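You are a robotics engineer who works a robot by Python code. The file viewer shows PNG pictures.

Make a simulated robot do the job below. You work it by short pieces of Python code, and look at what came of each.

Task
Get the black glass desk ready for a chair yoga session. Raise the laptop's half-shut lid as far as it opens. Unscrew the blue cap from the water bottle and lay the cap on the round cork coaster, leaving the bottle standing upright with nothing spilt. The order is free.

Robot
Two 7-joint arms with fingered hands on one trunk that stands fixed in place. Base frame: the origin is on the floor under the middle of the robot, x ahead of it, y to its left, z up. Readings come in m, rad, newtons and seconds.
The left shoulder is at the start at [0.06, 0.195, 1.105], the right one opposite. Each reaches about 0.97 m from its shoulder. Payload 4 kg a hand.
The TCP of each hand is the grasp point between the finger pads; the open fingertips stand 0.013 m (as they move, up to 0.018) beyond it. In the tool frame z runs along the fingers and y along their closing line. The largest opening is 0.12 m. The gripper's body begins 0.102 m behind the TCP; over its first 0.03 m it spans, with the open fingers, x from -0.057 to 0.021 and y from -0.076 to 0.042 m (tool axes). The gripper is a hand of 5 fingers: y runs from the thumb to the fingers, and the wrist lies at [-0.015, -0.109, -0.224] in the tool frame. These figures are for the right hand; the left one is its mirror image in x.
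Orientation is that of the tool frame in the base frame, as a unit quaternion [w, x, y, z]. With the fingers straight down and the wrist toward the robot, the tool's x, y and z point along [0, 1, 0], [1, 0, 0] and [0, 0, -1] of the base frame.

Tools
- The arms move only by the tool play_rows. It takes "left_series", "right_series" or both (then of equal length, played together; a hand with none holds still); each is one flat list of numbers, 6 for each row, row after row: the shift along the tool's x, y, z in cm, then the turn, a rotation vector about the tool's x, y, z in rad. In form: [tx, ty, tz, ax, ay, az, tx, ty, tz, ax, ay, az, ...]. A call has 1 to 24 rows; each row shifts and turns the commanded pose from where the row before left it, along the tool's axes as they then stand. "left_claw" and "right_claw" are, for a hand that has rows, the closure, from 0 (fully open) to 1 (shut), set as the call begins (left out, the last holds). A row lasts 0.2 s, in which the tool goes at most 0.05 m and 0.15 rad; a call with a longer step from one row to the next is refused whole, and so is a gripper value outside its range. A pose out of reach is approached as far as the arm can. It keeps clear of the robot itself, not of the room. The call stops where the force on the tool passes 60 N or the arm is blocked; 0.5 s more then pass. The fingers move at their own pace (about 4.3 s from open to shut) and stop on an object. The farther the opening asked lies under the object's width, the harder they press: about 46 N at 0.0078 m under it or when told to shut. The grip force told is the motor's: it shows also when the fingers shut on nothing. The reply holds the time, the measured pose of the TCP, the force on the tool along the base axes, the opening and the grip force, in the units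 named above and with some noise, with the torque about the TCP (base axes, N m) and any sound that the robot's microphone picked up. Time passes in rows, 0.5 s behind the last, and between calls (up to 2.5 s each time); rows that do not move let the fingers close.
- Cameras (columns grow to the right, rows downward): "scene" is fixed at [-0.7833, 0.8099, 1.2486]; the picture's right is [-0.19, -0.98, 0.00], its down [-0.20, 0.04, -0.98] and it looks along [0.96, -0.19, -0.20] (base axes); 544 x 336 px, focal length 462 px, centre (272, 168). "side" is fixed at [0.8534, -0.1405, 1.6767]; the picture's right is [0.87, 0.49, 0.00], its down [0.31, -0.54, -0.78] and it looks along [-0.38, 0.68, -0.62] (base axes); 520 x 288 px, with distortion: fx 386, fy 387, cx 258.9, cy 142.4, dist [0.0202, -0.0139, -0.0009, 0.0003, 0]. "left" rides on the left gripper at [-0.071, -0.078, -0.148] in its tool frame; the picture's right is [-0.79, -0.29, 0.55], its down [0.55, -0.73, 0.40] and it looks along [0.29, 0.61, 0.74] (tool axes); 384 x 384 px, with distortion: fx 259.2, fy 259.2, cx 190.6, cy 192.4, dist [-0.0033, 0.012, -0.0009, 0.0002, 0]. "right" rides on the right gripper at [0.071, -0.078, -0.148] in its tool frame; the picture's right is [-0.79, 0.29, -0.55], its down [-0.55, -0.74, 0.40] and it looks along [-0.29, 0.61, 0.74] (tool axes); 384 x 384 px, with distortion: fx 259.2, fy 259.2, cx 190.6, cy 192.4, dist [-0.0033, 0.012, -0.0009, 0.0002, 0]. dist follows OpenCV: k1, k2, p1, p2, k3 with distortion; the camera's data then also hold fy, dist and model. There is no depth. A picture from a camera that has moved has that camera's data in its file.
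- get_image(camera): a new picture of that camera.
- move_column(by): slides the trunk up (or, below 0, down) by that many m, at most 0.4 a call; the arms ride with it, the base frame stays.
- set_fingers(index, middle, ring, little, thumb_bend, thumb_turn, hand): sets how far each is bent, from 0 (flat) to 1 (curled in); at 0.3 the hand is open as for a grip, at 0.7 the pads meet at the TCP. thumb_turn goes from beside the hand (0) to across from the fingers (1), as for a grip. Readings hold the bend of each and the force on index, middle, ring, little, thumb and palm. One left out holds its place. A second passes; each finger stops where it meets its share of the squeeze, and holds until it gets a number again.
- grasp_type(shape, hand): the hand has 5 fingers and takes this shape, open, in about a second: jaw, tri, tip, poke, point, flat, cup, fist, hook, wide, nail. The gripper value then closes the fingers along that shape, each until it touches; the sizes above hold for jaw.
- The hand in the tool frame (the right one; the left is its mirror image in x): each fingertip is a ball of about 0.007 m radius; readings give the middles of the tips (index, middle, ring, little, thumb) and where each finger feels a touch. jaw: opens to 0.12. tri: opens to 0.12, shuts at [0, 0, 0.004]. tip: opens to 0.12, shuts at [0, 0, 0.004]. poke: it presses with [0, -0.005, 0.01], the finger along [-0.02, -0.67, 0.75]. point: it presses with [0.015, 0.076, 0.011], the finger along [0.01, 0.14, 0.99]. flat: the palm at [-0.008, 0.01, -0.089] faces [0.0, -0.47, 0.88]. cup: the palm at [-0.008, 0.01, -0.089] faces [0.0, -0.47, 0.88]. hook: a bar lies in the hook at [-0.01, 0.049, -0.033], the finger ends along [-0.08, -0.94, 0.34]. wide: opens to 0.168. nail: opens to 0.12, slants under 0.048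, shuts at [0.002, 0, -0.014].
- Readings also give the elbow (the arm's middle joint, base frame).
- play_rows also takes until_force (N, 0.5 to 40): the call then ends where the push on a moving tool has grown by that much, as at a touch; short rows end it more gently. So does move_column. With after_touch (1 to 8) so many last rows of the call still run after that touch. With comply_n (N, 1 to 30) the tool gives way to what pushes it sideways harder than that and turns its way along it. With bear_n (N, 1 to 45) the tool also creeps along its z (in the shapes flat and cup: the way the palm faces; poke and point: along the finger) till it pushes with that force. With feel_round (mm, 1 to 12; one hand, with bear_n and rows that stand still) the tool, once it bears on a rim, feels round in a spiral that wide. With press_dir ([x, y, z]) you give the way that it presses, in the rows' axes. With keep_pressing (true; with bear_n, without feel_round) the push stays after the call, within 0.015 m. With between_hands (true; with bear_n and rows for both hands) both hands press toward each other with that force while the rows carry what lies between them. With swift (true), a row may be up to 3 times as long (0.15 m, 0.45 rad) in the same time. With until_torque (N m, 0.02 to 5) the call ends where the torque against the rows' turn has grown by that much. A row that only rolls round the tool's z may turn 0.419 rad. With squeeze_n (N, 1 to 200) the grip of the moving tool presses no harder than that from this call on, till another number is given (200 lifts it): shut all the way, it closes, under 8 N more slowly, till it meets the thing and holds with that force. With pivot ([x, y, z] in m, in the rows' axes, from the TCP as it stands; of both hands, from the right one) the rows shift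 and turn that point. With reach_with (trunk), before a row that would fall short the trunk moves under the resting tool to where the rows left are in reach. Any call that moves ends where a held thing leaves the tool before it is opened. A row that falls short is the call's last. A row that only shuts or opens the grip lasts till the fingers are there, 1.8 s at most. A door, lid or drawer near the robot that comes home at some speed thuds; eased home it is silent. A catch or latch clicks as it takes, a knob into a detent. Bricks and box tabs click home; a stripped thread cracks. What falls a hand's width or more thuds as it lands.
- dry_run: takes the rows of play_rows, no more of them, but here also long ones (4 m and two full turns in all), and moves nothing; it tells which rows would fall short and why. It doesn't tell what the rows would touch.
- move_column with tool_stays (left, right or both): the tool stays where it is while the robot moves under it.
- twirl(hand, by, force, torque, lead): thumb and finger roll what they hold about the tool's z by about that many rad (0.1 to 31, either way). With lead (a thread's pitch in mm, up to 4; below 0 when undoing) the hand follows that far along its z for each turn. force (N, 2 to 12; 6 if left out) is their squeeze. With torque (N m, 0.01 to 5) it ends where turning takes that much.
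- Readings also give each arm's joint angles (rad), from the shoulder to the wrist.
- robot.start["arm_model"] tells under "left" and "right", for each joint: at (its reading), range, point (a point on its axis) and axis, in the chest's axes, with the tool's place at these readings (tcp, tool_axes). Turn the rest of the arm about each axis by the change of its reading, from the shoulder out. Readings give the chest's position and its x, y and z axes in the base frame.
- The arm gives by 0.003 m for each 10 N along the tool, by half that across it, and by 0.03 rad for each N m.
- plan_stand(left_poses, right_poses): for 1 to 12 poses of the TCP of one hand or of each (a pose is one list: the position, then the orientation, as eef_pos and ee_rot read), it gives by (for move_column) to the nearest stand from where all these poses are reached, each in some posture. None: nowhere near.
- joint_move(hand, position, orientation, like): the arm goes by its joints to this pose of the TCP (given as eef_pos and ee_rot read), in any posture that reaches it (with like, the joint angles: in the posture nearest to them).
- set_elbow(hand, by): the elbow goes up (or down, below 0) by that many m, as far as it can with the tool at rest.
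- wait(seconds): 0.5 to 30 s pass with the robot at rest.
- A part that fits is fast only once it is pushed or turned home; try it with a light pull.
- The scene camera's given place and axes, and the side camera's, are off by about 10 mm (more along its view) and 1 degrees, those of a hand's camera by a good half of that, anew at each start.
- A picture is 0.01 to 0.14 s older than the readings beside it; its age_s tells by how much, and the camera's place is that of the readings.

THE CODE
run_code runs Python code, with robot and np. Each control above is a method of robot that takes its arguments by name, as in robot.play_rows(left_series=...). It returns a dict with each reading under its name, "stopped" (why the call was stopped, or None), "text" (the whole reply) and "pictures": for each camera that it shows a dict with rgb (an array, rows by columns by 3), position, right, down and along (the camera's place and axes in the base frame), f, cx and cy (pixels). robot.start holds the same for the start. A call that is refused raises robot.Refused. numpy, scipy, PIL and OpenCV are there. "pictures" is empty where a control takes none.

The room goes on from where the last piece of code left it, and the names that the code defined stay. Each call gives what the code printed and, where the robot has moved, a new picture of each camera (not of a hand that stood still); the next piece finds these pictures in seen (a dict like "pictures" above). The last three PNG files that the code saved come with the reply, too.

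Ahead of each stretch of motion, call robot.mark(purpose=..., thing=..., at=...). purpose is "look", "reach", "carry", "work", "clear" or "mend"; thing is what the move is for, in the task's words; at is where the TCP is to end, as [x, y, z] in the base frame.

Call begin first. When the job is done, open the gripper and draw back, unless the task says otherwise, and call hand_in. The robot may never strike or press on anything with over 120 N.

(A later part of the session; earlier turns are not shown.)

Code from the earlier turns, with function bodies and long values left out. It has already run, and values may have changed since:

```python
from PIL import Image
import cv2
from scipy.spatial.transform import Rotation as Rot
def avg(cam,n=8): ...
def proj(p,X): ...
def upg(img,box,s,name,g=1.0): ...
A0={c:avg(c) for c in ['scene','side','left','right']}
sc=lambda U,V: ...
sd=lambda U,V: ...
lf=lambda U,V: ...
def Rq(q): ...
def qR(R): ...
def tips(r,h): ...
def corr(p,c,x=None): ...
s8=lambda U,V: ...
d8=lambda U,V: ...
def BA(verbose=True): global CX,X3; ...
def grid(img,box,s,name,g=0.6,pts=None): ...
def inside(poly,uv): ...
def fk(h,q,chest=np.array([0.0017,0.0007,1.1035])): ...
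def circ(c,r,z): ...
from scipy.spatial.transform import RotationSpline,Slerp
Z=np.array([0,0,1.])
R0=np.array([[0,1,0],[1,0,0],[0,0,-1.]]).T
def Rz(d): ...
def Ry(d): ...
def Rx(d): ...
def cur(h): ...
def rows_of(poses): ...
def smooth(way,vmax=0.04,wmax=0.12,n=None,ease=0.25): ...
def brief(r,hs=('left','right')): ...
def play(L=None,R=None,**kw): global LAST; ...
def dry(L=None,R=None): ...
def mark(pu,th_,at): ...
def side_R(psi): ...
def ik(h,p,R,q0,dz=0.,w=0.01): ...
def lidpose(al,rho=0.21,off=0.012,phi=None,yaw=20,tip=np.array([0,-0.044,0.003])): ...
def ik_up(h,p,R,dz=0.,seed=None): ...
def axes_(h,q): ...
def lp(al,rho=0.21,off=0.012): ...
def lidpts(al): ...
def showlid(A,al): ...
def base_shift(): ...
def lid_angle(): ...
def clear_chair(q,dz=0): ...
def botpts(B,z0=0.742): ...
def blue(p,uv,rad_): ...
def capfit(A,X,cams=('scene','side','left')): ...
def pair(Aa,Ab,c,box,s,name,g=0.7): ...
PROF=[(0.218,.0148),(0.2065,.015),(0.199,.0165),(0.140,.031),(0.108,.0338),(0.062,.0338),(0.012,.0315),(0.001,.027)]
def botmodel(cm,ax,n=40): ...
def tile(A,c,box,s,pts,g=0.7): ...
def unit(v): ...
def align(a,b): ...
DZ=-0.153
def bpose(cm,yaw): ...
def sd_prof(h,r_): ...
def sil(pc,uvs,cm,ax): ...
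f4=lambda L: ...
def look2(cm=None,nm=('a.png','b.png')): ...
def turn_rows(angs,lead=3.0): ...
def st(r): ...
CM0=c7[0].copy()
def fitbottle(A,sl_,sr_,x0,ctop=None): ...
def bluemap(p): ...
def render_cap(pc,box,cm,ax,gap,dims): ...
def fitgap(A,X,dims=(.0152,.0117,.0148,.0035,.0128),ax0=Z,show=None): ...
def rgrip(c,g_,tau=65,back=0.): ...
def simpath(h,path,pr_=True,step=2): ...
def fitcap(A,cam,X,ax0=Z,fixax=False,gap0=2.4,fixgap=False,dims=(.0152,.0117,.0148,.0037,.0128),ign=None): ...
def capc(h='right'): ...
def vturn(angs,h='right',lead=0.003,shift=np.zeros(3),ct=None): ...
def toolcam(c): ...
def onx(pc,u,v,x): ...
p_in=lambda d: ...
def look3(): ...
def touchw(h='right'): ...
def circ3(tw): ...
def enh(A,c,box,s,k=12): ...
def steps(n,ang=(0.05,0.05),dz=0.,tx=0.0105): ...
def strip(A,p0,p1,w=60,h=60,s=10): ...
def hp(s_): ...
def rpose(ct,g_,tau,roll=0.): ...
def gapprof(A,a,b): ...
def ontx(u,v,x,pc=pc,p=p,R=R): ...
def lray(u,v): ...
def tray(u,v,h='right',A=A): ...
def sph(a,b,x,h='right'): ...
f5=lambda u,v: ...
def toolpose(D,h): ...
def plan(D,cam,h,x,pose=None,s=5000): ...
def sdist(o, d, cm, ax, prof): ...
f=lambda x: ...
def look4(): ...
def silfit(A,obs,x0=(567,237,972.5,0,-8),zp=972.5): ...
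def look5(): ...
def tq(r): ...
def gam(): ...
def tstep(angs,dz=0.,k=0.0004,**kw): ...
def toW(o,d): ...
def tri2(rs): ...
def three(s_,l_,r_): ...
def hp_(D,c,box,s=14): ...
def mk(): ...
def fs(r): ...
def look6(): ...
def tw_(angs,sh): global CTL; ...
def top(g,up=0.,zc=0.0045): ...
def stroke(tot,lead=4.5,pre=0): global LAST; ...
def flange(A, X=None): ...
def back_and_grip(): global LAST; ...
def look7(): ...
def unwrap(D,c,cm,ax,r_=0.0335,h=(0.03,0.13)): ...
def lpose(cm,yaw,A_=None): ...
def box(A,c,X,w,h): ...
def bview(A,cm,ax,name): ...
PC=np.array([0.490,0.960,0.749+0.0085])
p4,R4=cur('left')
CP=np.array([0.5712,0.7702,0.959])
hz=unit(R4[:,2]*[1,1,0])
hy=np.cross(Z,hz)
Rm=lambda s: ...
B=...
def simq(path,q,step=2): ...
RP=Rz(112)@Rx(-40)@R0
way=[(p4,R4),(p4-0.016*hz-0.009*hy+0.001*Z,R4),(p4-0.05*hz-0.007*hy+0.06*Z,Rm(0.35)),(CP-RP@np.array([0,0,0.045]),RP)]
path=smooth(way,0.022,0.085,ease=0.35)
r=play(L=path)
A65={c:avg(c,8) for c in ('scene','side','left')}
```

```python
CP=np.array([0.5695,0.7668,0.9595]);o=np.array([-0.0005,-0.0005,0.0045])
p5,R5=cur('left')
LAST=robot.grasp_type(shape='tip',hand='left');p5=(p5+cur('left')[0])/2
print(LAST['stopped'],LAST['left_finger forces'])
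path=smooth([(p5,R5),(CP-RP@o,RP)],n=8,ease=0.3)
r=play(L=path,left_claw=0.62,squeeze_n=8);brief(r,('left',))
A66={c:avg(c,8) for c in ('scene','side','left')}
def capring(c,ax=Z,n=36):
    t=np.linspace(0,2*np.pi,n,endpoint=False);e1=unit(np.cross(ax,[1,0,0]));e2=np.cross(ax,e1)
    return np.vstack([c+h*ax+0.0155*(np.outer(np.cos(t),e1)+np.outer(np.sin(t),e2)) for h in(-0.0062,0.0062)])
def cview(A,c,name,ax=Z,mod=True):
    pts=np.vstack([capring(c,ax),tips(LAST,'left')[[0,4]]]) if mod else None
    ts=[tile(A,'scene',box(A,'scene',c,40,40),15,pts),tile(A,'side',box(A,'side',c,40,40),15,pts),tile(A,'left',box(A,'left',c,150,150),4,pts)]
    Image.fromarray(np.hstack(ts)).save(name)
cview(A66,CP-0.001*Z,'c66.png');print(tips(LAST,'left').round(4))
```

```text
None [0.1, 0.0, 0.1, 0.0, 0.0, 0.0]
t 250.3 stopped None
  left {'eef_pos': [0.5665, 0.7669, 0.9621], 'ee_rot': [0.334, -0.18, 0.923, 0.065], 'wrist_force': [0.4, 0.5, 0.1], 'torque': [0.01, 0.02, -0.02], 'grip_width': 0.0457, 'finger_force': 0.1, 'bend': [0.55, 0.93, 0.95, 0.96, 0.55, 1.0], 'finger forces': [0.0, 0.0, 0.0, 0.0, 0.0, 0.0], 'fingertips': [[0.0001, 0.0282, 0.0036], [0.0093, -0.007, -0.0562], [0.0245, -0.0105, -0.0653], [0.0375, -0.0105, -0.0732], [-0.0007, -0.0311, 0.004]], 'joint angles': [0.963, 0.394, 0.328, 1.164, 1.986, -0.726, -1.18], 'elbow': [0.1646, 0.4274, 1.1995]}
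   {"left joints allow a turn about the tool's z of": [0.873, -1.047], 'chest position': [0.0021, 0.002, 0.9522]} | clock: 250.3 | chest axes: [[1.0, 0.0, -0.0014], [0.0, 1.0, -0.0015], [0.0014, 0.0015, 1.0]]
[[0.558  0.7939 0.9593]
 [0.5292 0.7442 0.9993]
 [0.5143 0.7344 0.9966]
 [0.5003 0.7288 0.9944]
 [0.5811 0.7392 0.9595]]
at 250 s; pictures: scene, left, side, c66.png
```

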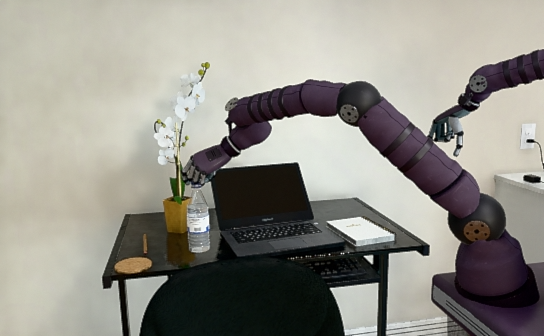

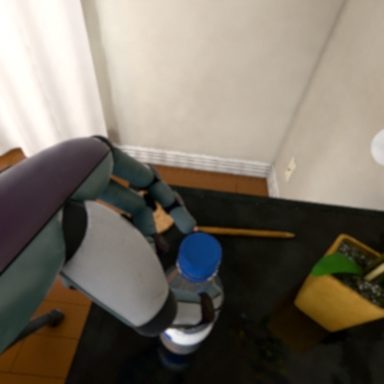

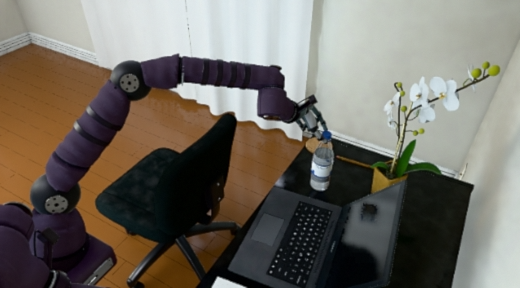

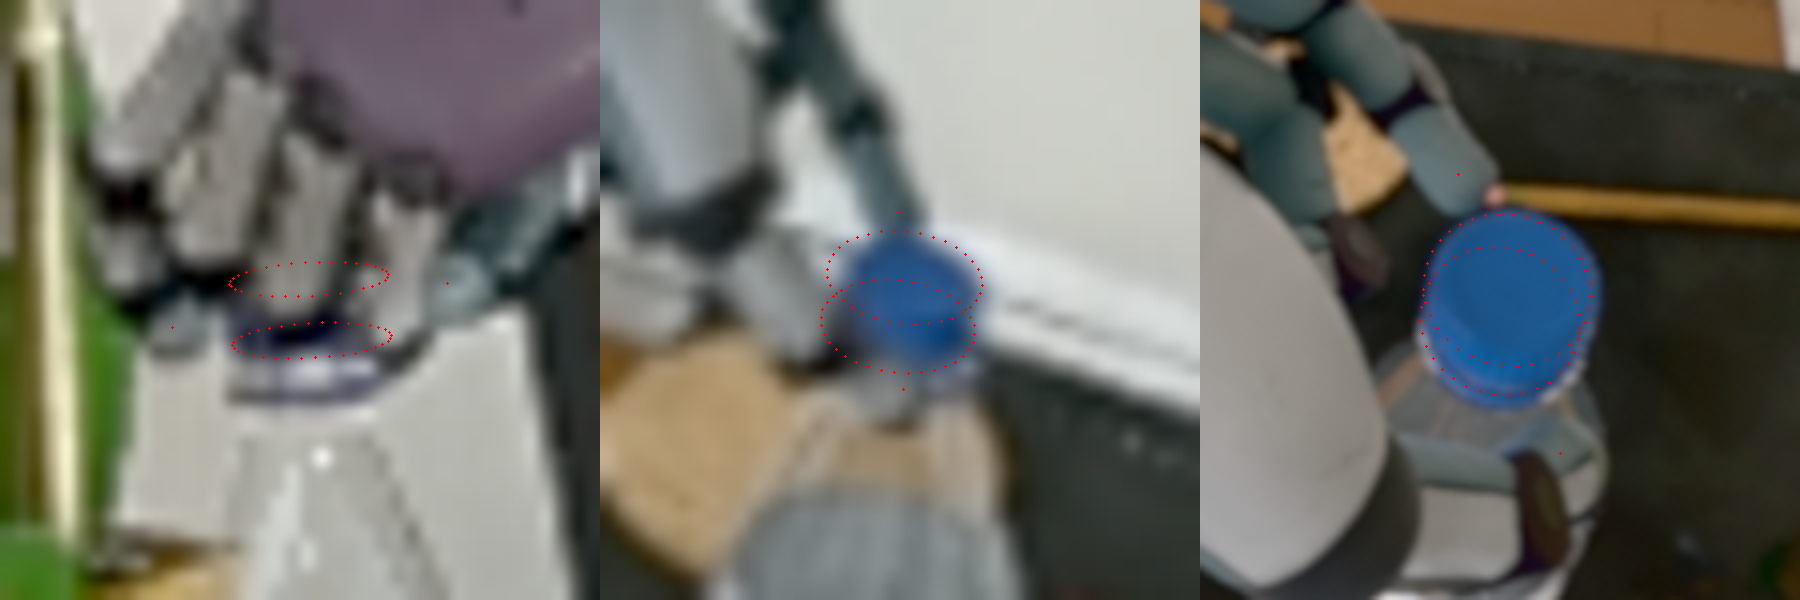

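```python
p6,R6=cur('left');hz=unit(RP[:,2]*[1,1,0])
pe=p6+0.0007*hz
r=play(L=[(p6,R6)]+[(pe,R6)]*6,left_claw=1.0,squeeze_n=7);brief(r,('left',))
A67={c:avg(c,8) for c in ('scene','side','left')}
cview(A67,CP-0.001*Z,'c67.png');print(tips(LAST,'left').round(4),touchw('left'))
```

```text
t 253.0 stopped None
  left {'eef_pos': [0.5663, 0.7666, 0.9617], 'ee_rot': [0.334, -0.18, 0.923, 0.065], 'wrist_force': [-0.8, 0.1, -0.9], 'mean force': [-0.24, 0.4, 0.12], 'torque': [0.01, 0.01, -0.06], 'grip_width': 0.0283, 'finger_force': 5.3, 'bend': [0.61, 0.99, 1.0, 1.0, 0.61, 1.0], 'finger forces': [4.3, 0.1, 0.0, 0.0, 3.7, 0.0], 'fingertips': [[-0.0003, 0.0211, 0.0036], [0.0085, -0.0062, -0.066], [0.0241, -0.0068, -0.0759], [0.0373, -0.008, -0.0811], [-0.0004, -0.0196, 0.0036]], 'touch': [[-0.0013, 0.0157, 0.0047], None, None, None, [-0.0028, -0.0146, 0.0036]], 'joint angles': [0.963, 0.393, 0.328, 1.166, 1.986, -0.724, -1.178], 'elbow': [0.166, 0.4242, 1.2003]}
   {"left joints allow a turn about the tool's z of": [0.873, -1.047], 'chest position': [0.002, 0.002, 0.9522]} | clock: 253.0 | chest axes: [[1.0, 0.0, -0.0013], [0.0, 1.0, -0.0015], [0.0013, 0.0015, 1.0]]
[[0.5607 0.7871 0.9591]
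 [0.5234 0.7425 1.007 ]
 [0.5067 0.7351 1.0046]
 [0.4946 0.7289 1.0002]
 [0.5761 0.7494 0.9592]] [[0.5641, 0.7827, 0.9589], None, None, None, [0.5759, 0.7547, 0.9607]]
at 253 s; pictures: scene, left, side, c67.png
```

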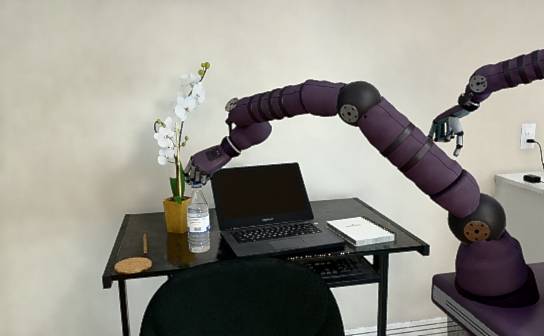

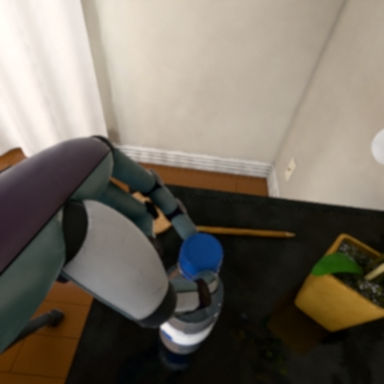

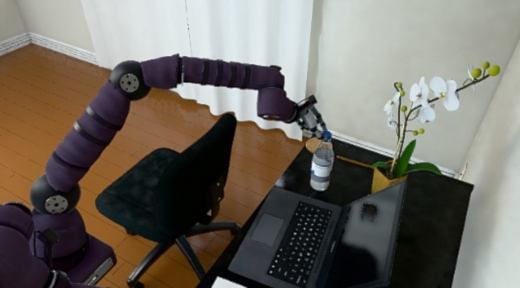

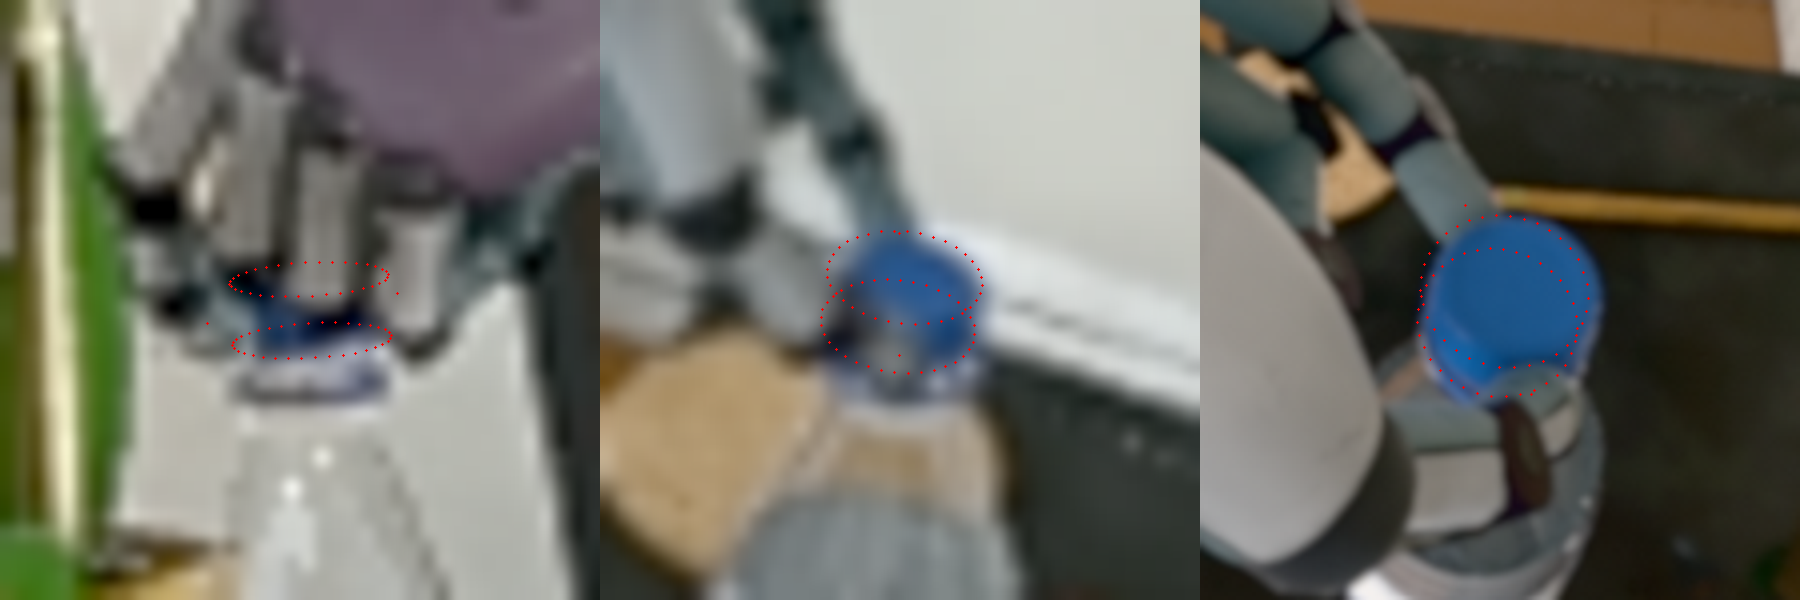

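```python
p7,R7=cur('left')
RQ=Rz(118)@Rx(-40)@R0
mark('carry','blue cap',PC-RQ@o)
r=play(L=[(p7+d*Z,R7) for d in (0,0.002,0.005,0.009,0.014,0.019)],until_force=2.5);brief(r,('left',))
A68={c:avg(c,8) for c in ('scene','side','left')}
capt=R7.T@(CP-0.0005*Z+0.0015*hz-p7)
p8,R8=cur('left')
cview(A68,p8+R8@capt,'c68.png');print(tips(LAST,'left').round(4),touchw('left'),capt)
```

```text
t 254.6 stopped None
  left {'eef_pos': [0.5677, 0.7654, 0.9808], 'ee_rot': [0.334, -0.18, 0.923, 0.065], 'wrist_force': [0.0, 0.1, 0.9], 'torque': [0.0, 0.0, 0.03], 'grip_width': 0.0262, 'finger_force': 7.6, 'bend': [0.61, 1.0, 1.0, 1.0, 0.62, 1.0], 'finger forces': [5.4, 0.1, 0.0, 0.1, 5.2, 0.0], 'fingertips': [[0.0002, 0.021, 0.0044], [0.0085, -0.0051, -0.0691], [0.0239, -0.0057, -0.0782], [0.0379, -0.007, -0.0833], [-0.0007, -0.0197, 0.0034]], 'touch': [[-0.0008, 0.0164, 0.0052], None, None, None, [-0.0013, -0.0139, 0.0058]], 'joint angles': [0.965, 0.38, 0.342, 1.138, 2.018, -0.752, -1.223], 'elbow': [0.1625, 0.4198, 1.2044]}
   {"left joints allow a turn about the tool's z of": [2.618, -0.873], 'chest position': [0.0021, 0.0019, 0.9522]} | clock: 254.6 | chest axes: [[1.0, 0.0, -0.0013], [0.0, 1.0, -0.0014], [0.0013, 0.0014, 1.0]]
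[[0.5623 0.7859 0.9773]
 [0.5226 0.7416 1.0285]
 [0.5064 0.7344 1.0256]
 [0.4939 0.728  1.0206]
 [0.5776 0.7482 0.9786]] [[0.5652, 0.7821, 0.9773], None, None, None, [0.5773, 0.7543, 0.9772]] [-0.0018 -0.001   0.005 ]
at 255 s; pictures: scene, left, side, c68.png
```

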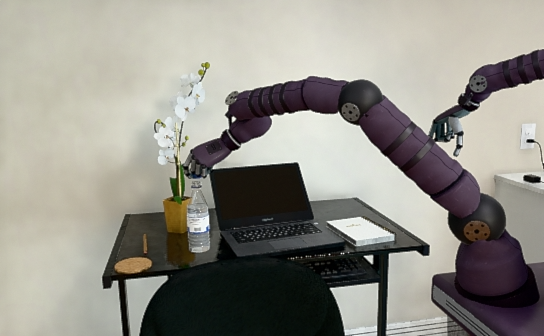

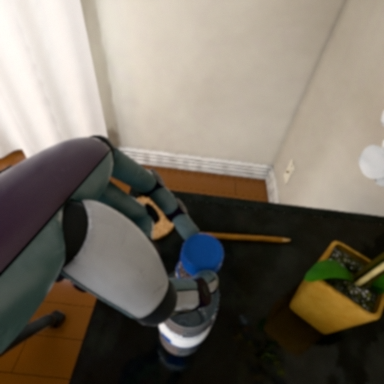

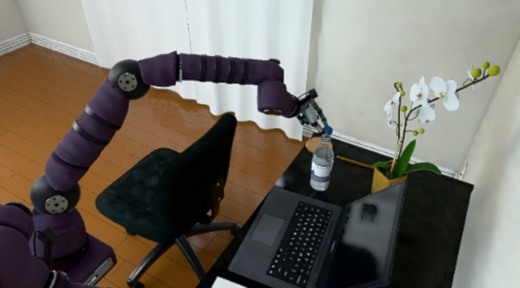

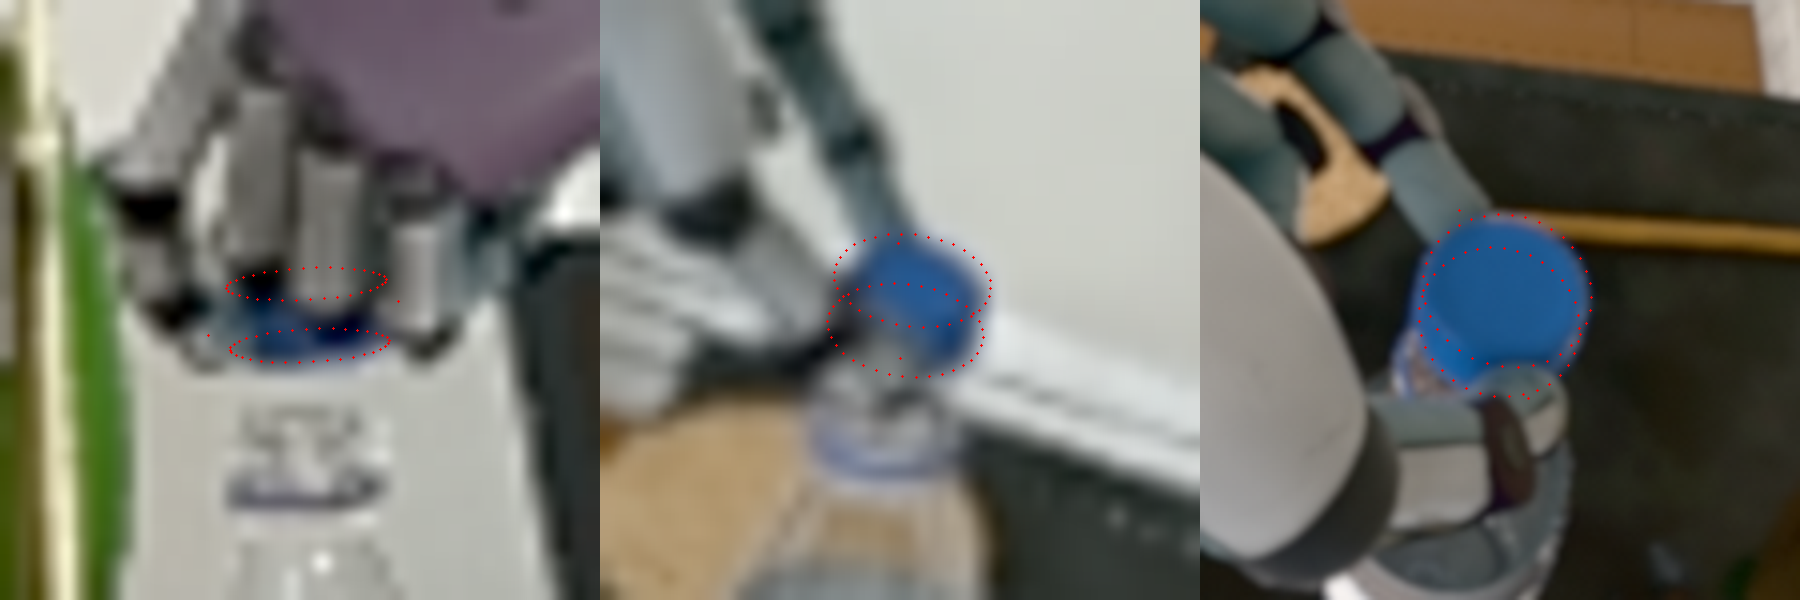

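```python
capt=np.array([-0.0010,0.0,0.0052])
PCc=np.array([0.490,0.960,0.749+0.0063])
w=[(p8,R8),(np.array([0.555,0.81,0.989]),Rz(1)@R8),(np.array([0.52,0.888,0.945]),Rz(3)@R8),(PCc-RQ@capt+0.06*Z+[0.001,-0.004,0],RQ),(PCc-RQ@capt+0.010*Z,RQ)]
path=smooth(w,0.032,0.1,ease=0.3);print(len(path))
TH=[((0,-0.02,0.004),0.008),((0,-0.035,-0.015),0.012),((0,-0.045,-0.055),0.018),((0,-0.04,-0.1),0.025),((0.045,0,-0.06),0.012),((-0.071,-0.078,-0.148),0.035)]
cl=np.array([[np.linalg.norm(B-(p_+R_@np.array(t)),axis=1).min()-r_ for t,r_ in TH] for p_,R_ in path]);print(cl.min(0).round(3))
d=dry(L=path);print(d)
if d.startswith('every') and cl.min()>0.004:
    r=play(L=path);brief(r,('left',))
    A69={c:avg(c,8) for c in ('scene','side','left')}
    p9,R9=cur('left');cview(A69,p9+R9@capt,'c69.png');print(p9+R9@capt,touchw('left'))
```

```text
17
[0.006 0.022 0.047 0.081 0.059 0.072]
every row is in reach
left fingertips at the last pose, as now bent (base frame): [[0.48, 0.98, 0.766], [0.444, 0.931, 0.818], [0.429, 0.922, 0.813], [0.417, 0.915, 0.809], [0.499, 0.943, 0.767]]
t 258.2 stopped None
  left {'eef_pos': [0.4871, 0.9598, 0.77], 'ee_rot': [0.335, -0.224, 0.911, 0.084], 'wrist_force': [0.4, -0.2, -0.3], 'torque': [0.03, -0.02, -0.01], 'grip_width': 0.0262, 'finger_force': 6.6, 'bend': [0.61, 1.0, 1.0, 1.0, 0.62, 1.0], 'finger forces': [5.4, 0.0, 0.0, 0.1, 5.1, 0.1], 'fingertips': [[0.0002, 0.021, 0.0044], [0.0085, -0.0051, -0.0691], [0.0239, -0.0057, -0.0782], [0.0379, -0.007, -0.0833], [-0.0007, -0.0197, 0.0034]], 'touch': [[-0.0015, 0.0156, 0.0055], None, None, None, [-0.003, -0.0134, 0.0047]], 'joint angles': [1.201, 0.948, 0.319, 0.597, 2.115, -0.499, -1.452], 'elbow': [0.1823, 0.5181, 1.0213]}
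   {"left joints allow a turn about the tool's z of": [0.698, -0.349], 'chest position': [0.002, 0.0025, 0.9522]} | clock: 258.2 | chest axes: [[1.0, 0.0, -0.0012], [0.0, 1.0, -0.0019], [0.0012, 0.0019, 1.0]]
[0.4908 0.9617 0.7667] [[0.484, 0.9758, 0.7668], None, None, None, [0.498, 0.9504, 0.7683]]
at 258 s; pictures: scene, left, side, c69.png
```

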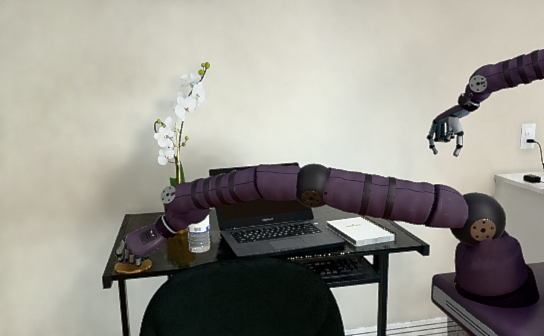

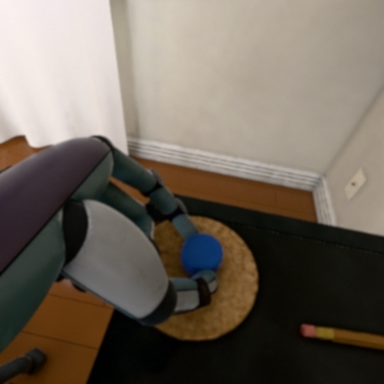

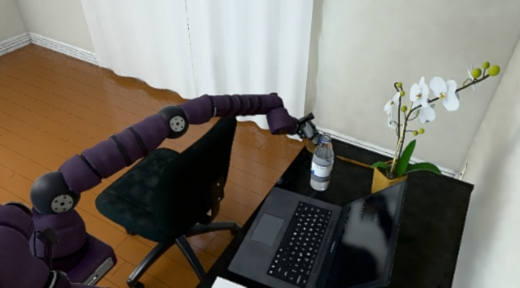

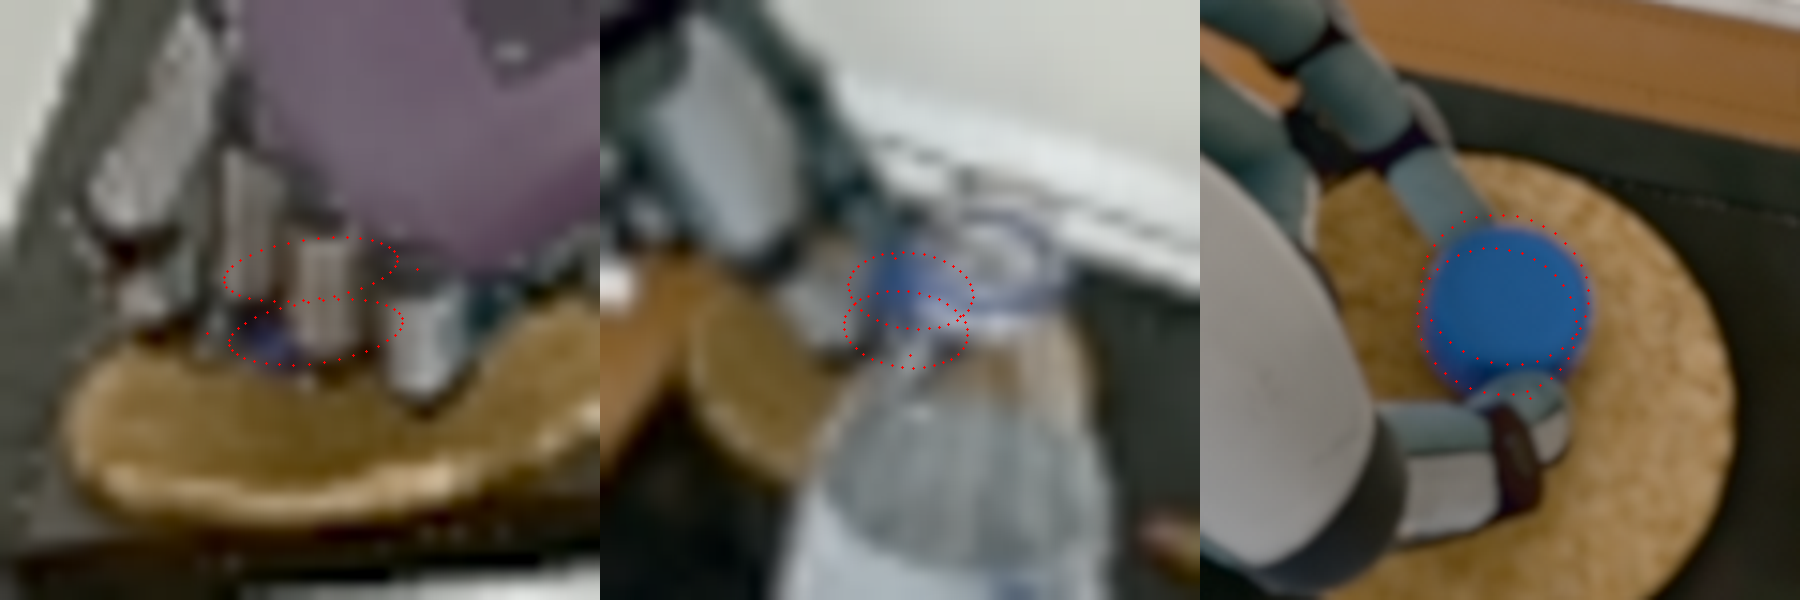

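```python
r=play(L=[(p9-d*Z,R9) for d in (0,0.003,0.006,0.008,0.010,0.0115,0.013,0.0145)],until_force=2.0);brief(r,('left',))
A70={c:avg(c,8) for c in ('scene','side','left')}
p10,R10=cur('left');cview(A70,p10+R10@capt,'c70.png');print(p10+R10@capt,touchw('left'),tips(LAST,'left').round(4))
```

```text
t 259.7 stopped stopped in row 5 (left hand): the force on the tool changed by as much as was asked; the commanded pose now lies on the row's line, as far along as the tool got
  left {'eef_pos': [0.4875, 0.9599, 0.7641], 'ee_rot': [0.335, -0.224, 0.911, 0.084], 'wrist_force': [-0.4, 0.7, 0.4], 'torque': [-0.01, -0.01, -0.02], 'grip_width': 0.0262, 'finger_force': 7.1, 'bend': [0.61, 1.0, 1.0, 1.0, 0.62, 1.0], 'finger forces': [5.5, 0.0, 0.1, 0.0, 6.1, 0.1], 'fingertips': [[0.0002, 0.021, 0.0044], [0.0085, -0.0051, -0.0691], [0.0239, -0.0057, -0.0782], [0.0379, -0.007, -0.0833], [-0.0007, -0.0199, 0.0032]], 'touch': [[-0.0004, 0.0159, 0.0045], None, None, None, [-0.0021, -0.0143, 0.006]], 'joint angles': [1.201, 0.958, 0.318, 0.593, 2.108, -0.496, -1.445], 'elbow': [0.1797, 0.5192, 1.0178]}
   {"left joints allow a turn about the tool's z of": [0.698, -0.349], 'chest position': [0.0019, 0.0024, 0.9522], 'stopped in row 5 (left hand)': "the force on the tool changed by as much as was asked; the commanded pose now lies on the row's line, as far along as the tool got"} | clock: 259.7 | stopped in row 5 (left hand): the force on the tool changed by as much as was asked; the commanded pose now lies on the row's line, as far along as the tool got
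[0.4912 0.9618 0.7608] [[0.483, 0.9755, 0.761], None, None, None, [0.499, 0.9498, 0.7609]] [[0.4801 0.9798 0.7607]
 [0.4445 0.9314 0.8112]
 [0.4292 0.9227 0.8081]
 [0.4174 0.9151 0.8029]
 [0.4991 0.9435 0.7621]]
at 260 s; pictures: scene, left, side, c70.png
```

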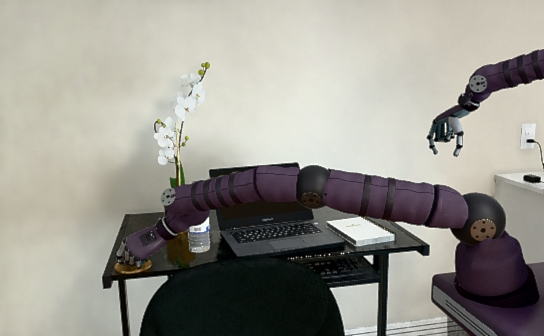

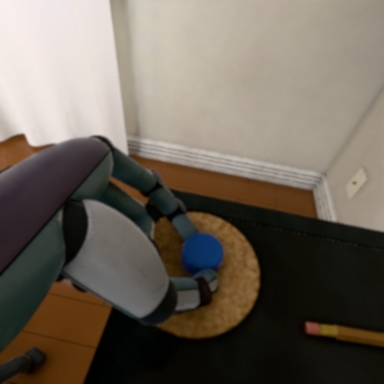

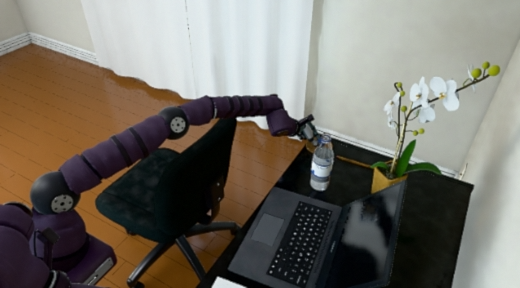

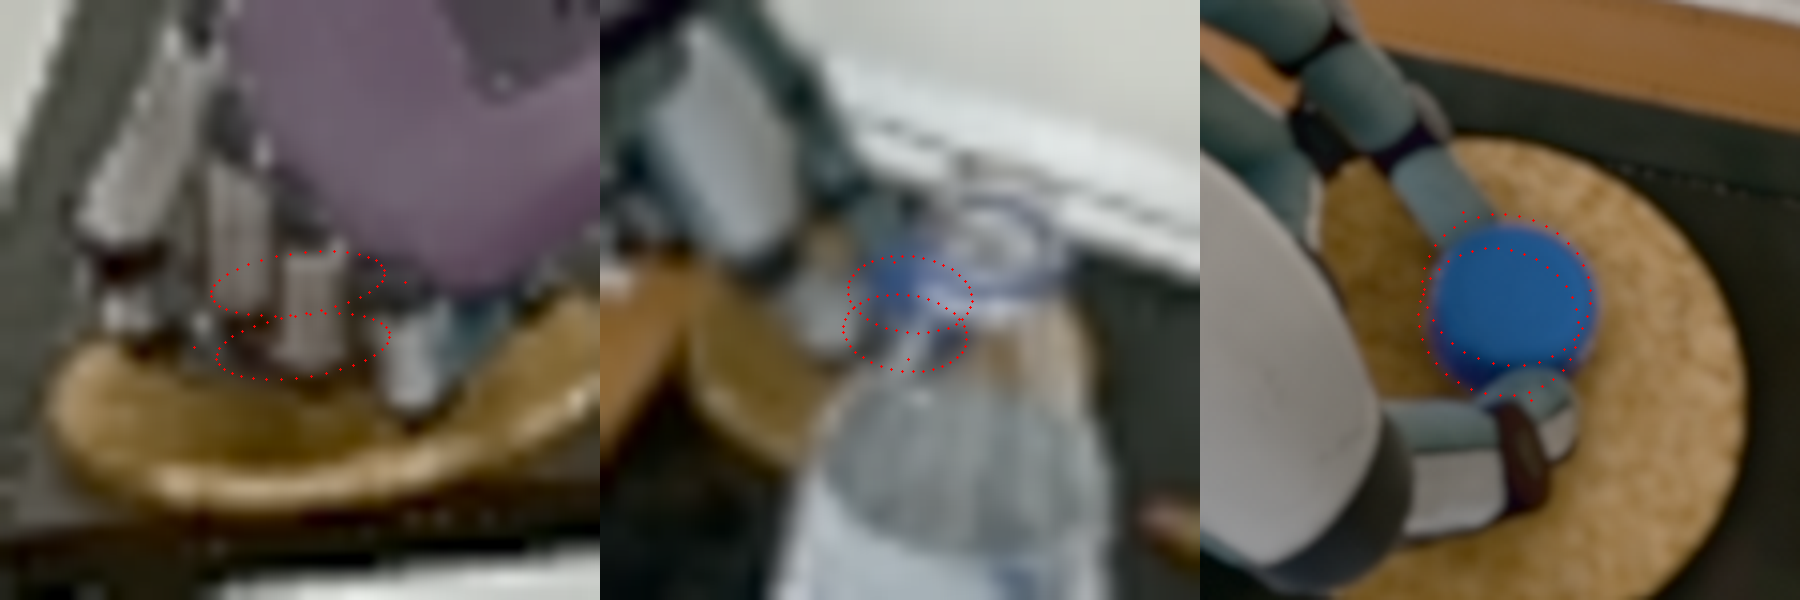

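```python
w=[(p10,R10),(p10+np.array([-0.008,-0.003,0.05]),R10),(np.array([0.435,0.88,0.95]),Rz(-4)@R10),(np.array([0.40,0.76,1.04]),Rz(-8)@R10)]
path=smooth(w,0.04,0.1,ease=0.3);print(len(path))
cl=np.array([[np.linalg.norm(B-(p_+R_@np.array(t)),axis=1).min()-r_ for t,r_ in TH] for p_,R_ in path]);print(cl.min(0).round(3))
simq(path,np.array(LAST['left_joint angles']),3)
d=dry(L=path);print(d)
if d.startswith('every') and cl.min()>0.03:
    mark('clear','blue cap',w[-1][0])
    r=play(L=[(p10,R10)]*5+path,left_claw=0.45,squeeze_n=200);brief(r,('left',))
    A71={c:avg(c,8) for c in ('scene','side','left','right')}
    cview(A71,PCc,'c71.png',mod=False)
```

```text
15
[0.128 0.119 0.111 0.115 0.17  0.072]
0 [0.488 0.96  0.764] [ 1.2   0.97  0.32  0.57  2.12 -0.5  -1.46] 0.0 [0.136 0.861 0.079] bottle: housing 0.084 cam 0.107 body 0.091
3 [0.481 0.958 0.804] [ 1.22  0.89  0.35  0.62  2.13 -0.53 -1.49] 0.0 [0.154 0.901 0.108] bottle: housing 0.099 cam 0.119 body 0.103
6 [0.454 0.92  0.899] [ 1.32  0.6   0.42  0.93  2.17 -0.54 -1.5 ] 0.0 [0.197 0.996 0.184] bottle: housing 0.153 cam 0.152 body 0.135
9 [0.424 0.849 0.981] [ 1.5   0.29  0.53  1.26  2.32 -0.49 -1.58] 0.0 [0.256 1.079 0.249] bottle: housing 0.240 cam 0.224 body 0.164
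12 [0.404 0.776 1.032] [ 1.64 -0.01  0.55  1.54  2.67 -0.4  -1.81] 0.0 [0.304 1.134 0.291] bottle: housing 0.313 cam 0.290 body 0.208
14 [0.4  0.76 1.04] [ 1.63 -0.07  0.52  1.6   2.77 -0.38 -1.89] 0.0 [0.311 1.144 0.294] bottle: housing 0.327 cam 0.303 body 0.218
every row is in reach
left fingertips at the last pose, as now bent (base frame): [[0.396, 0.781, 1.036], [0.353, 0.738, 1.088], [0.337, 0.731, 1.084], [0.324, 0.725, 1.079], [0.41, 0.743, 1.038]]
t 265.2 stopped None
  left {'eef_pos': [0.3996, 0.7604, 1.0402], 'ee_rot': [0.34, -0.164, 0.924, 0.058], 'wrist_force': [-0.1, -0.7, 0.2], 'torque': [-0.02, 0.03, -0.01], 'grip_width': 0.0681, 'finger_force': 0.1, 'bend': [0.48, 0.93, 0.95, 0.96, 0.47, 1.0], 'finger forces': [0.0, 0.0, 0.1, 0.0, 0.0, 0.0], 'fingertips': [[-0.0004, 0.0397, 0.0049], [0.0077, -0.0074, -0.0554], [0.0237, -0.0101, -0.0661], [0.0365, -0.0112, -0.0734], [0.0004, -0.0399, 0.0041]], 'joint angles': [1.724, -0.079, 0.6, 1.611, 2.798, -0.377, -1.904], 'elbow': [0.0796, 0.3226, 1.2824]}
   {"left joints allow a turn about the tool's z of": [0.0, -1.92], 'chest position': [0.0, 0.0017, 0.9515]} | clock: 265.2 | chest axes: [[1.0, 0.0, -0.0009], [0.0, 1.0, -0.0012], [0.0009, 0.0012, 1.0]]
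at 265 s; pictures: scene, left, side, c71.png
```

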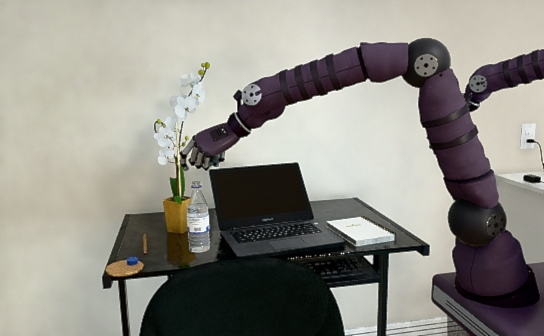

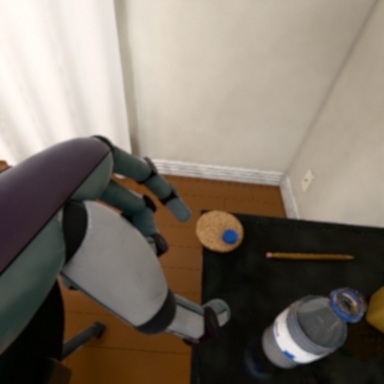

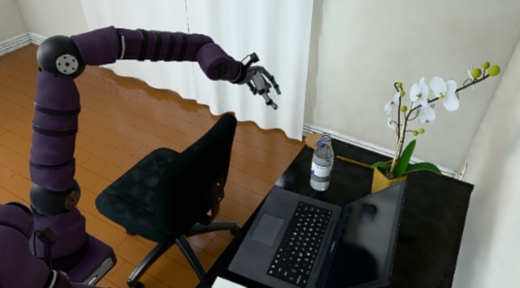

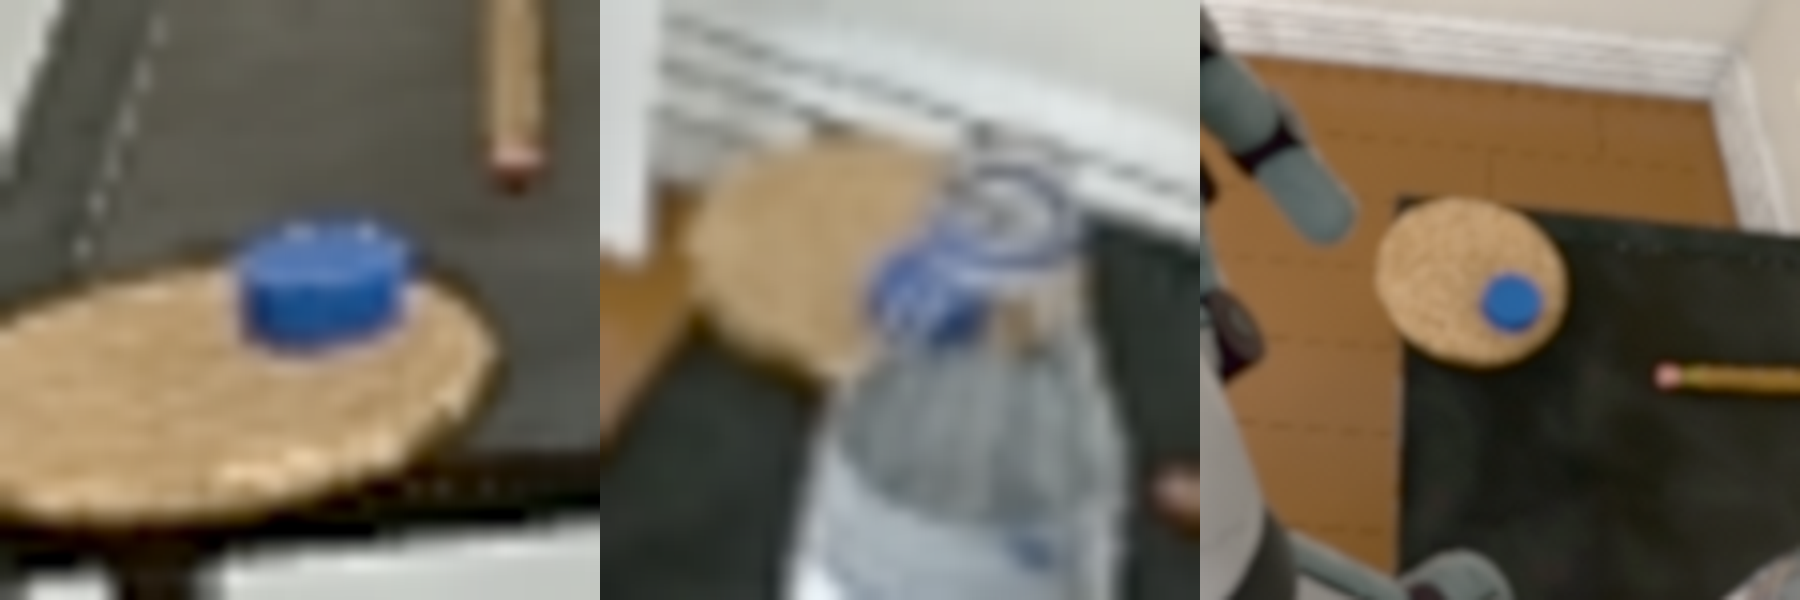

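```python
def topv(D,c,z,cx=0.48,cy=0.965,half=0.09,res=0.0003):
    p=corr(D[c],c);g=np.arange(-half,half,res);X,Y=np.meshgrid(cx+g,cy-g)
    uv=proj(p,np.c_[X.ravel(),Y.ravel(),np.full(X.size,z)]).reshape(*X.shape,2).astype(np.float32)
    return cv2.remap(np.clip(D[c]['rgb'],0,255).astype(np.float32),uv[...,0],uv[...,1],cv2.INTER_CUBIC),X,Y
ims=[];res_={}
for k,c in (('A0','side'),('A0','scene'),('A65','left'),('A70','left'),('A71','left'),('A71','scene')):
    im,X,Y=topv(globals()[k],c,0.750)
    m=((im[...,0]>125)&(im[...,1]>95)&(im[...,0]-im[...,2]>35)).astype(np.uint8)
    m=cv2.morphologyEx(m,cv2.MORPH_OPEN,np.ones((9,9),np.uint8))
    cs,_=cv2.findContours(m,cv2.RETR_EXTERNAL,cv2.CHAIN_APPROX_NONE)
    o_=np.clip(im,0,255).astype(np.uint8).copy()
    if cs:
        (u,v),rr=cv2.minEnclosingCircle(max(cs,key=cv2.contourArea));res_[k,c]=(im,u,v)
        print(k,c,round(0.39+u*0.0003,4),round(1.055-v*0.0003,4),round(rr*0.0003,4));cv2.circle(o_,(int(u),int(v)),int(rr),(255,0,0),1)
    ims.append(o_)
Image.fromarray(np.vstack([np.hstack(ims[:3]),np.hstack(ims[3:])])).save('top.png')
print(capfit(A71,PCc,('scene','left')))
```

```text
A0 side 0.4787 0.9564 0.0499
A0 scene 0.4909 0.9545 0.0579
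A65 left 0.4859 0.9554 0.0506
A70 left 0.5301 0.9458 0.0088
A71 left 0.4722 0.979 0.0509
A71 scene 0.4771 0.9782 0.0565
(array([0.4946, 0.9572, 0.7593]), [0.0005, 0.0005])
at 265 s; pictures: top.png
```

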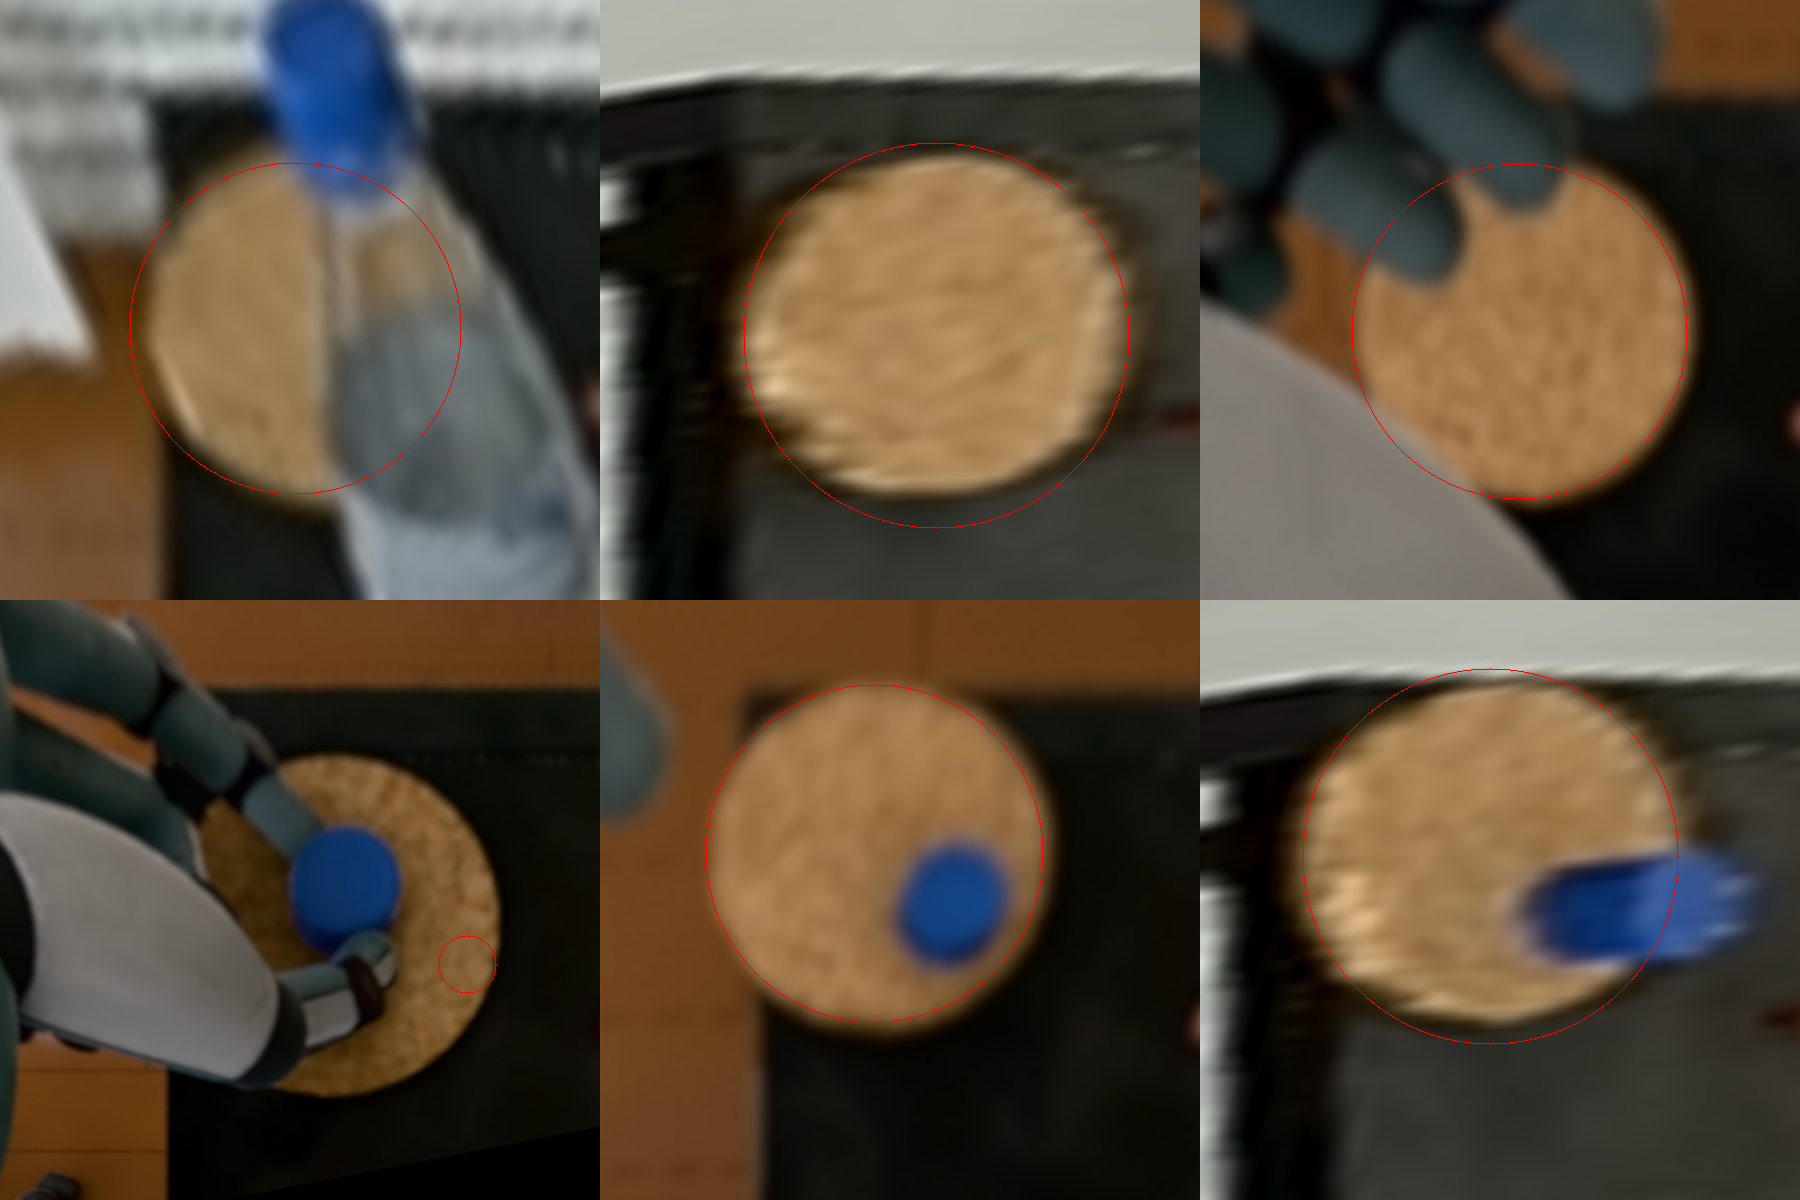

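```python
def pol(k):
    im,u,v=res_[k];g=im.mean(-1);m=((im[...,0]>125)&(im[...,0]-im[...,2]>35)).astype(np.float32);m=cv2.erode(m,np.ones((21,21)))
    hp=cv2.GaussianBlur(g,(0,0),3)-cv2.GaussianBlur(g*m,(0,0),16)/np.maximum(cv2.GaussianBlur(m,(0,0),16),1e-3)
    return hp*m,m,u,v
a,ma,ua,va=pol(('A65','left'));b,mb,ub,vb=pol(('A71','left'));sc=[]
for ang in range(-180,180,3):
    best=-1
    for du in(-6,-3,0,3,6):
        for dv in(-6,-3,0,3,6):
            M_=cv2.getRotationMatrix2D((ua,va),ang,1);M_[:,2]+=[ub-ua+du,vb-va+dv]
            a2=cv2.warpAffine(a,M_,(600,600));m2=cv2.warpAffine(ma,M_,(600,600))*mb
            best=max(best,(a2*b*m2).sum()/np.sqrt((a2*a2*m2).sum()*(b*b*m2).sum()))
    sc.append((round(float(best),2),ang))
print(sorted(sc)[::-1][:6])
lp=lidpts(130)
t=[tile(A0,'scene',(90,50,440,300),3,None),tile(A71,'scene',(90,50,440,300),3,lp)]
s_=[tile(A0,'side',(170,38,520,288),3,None),tile(A71,'side',(170,38,520,288),3,lp)]
Image.fromarray(np.vstack([np.hstack(t),np.hstack(s_)])).save('final.png')
```

```text
[(0.83, 3), (0.83, 0), (0.64, -3), (0.63, 6), (0.39, 9), (0.38, -6)]
at 265 s; pictures: none, as the robot has not moved
```

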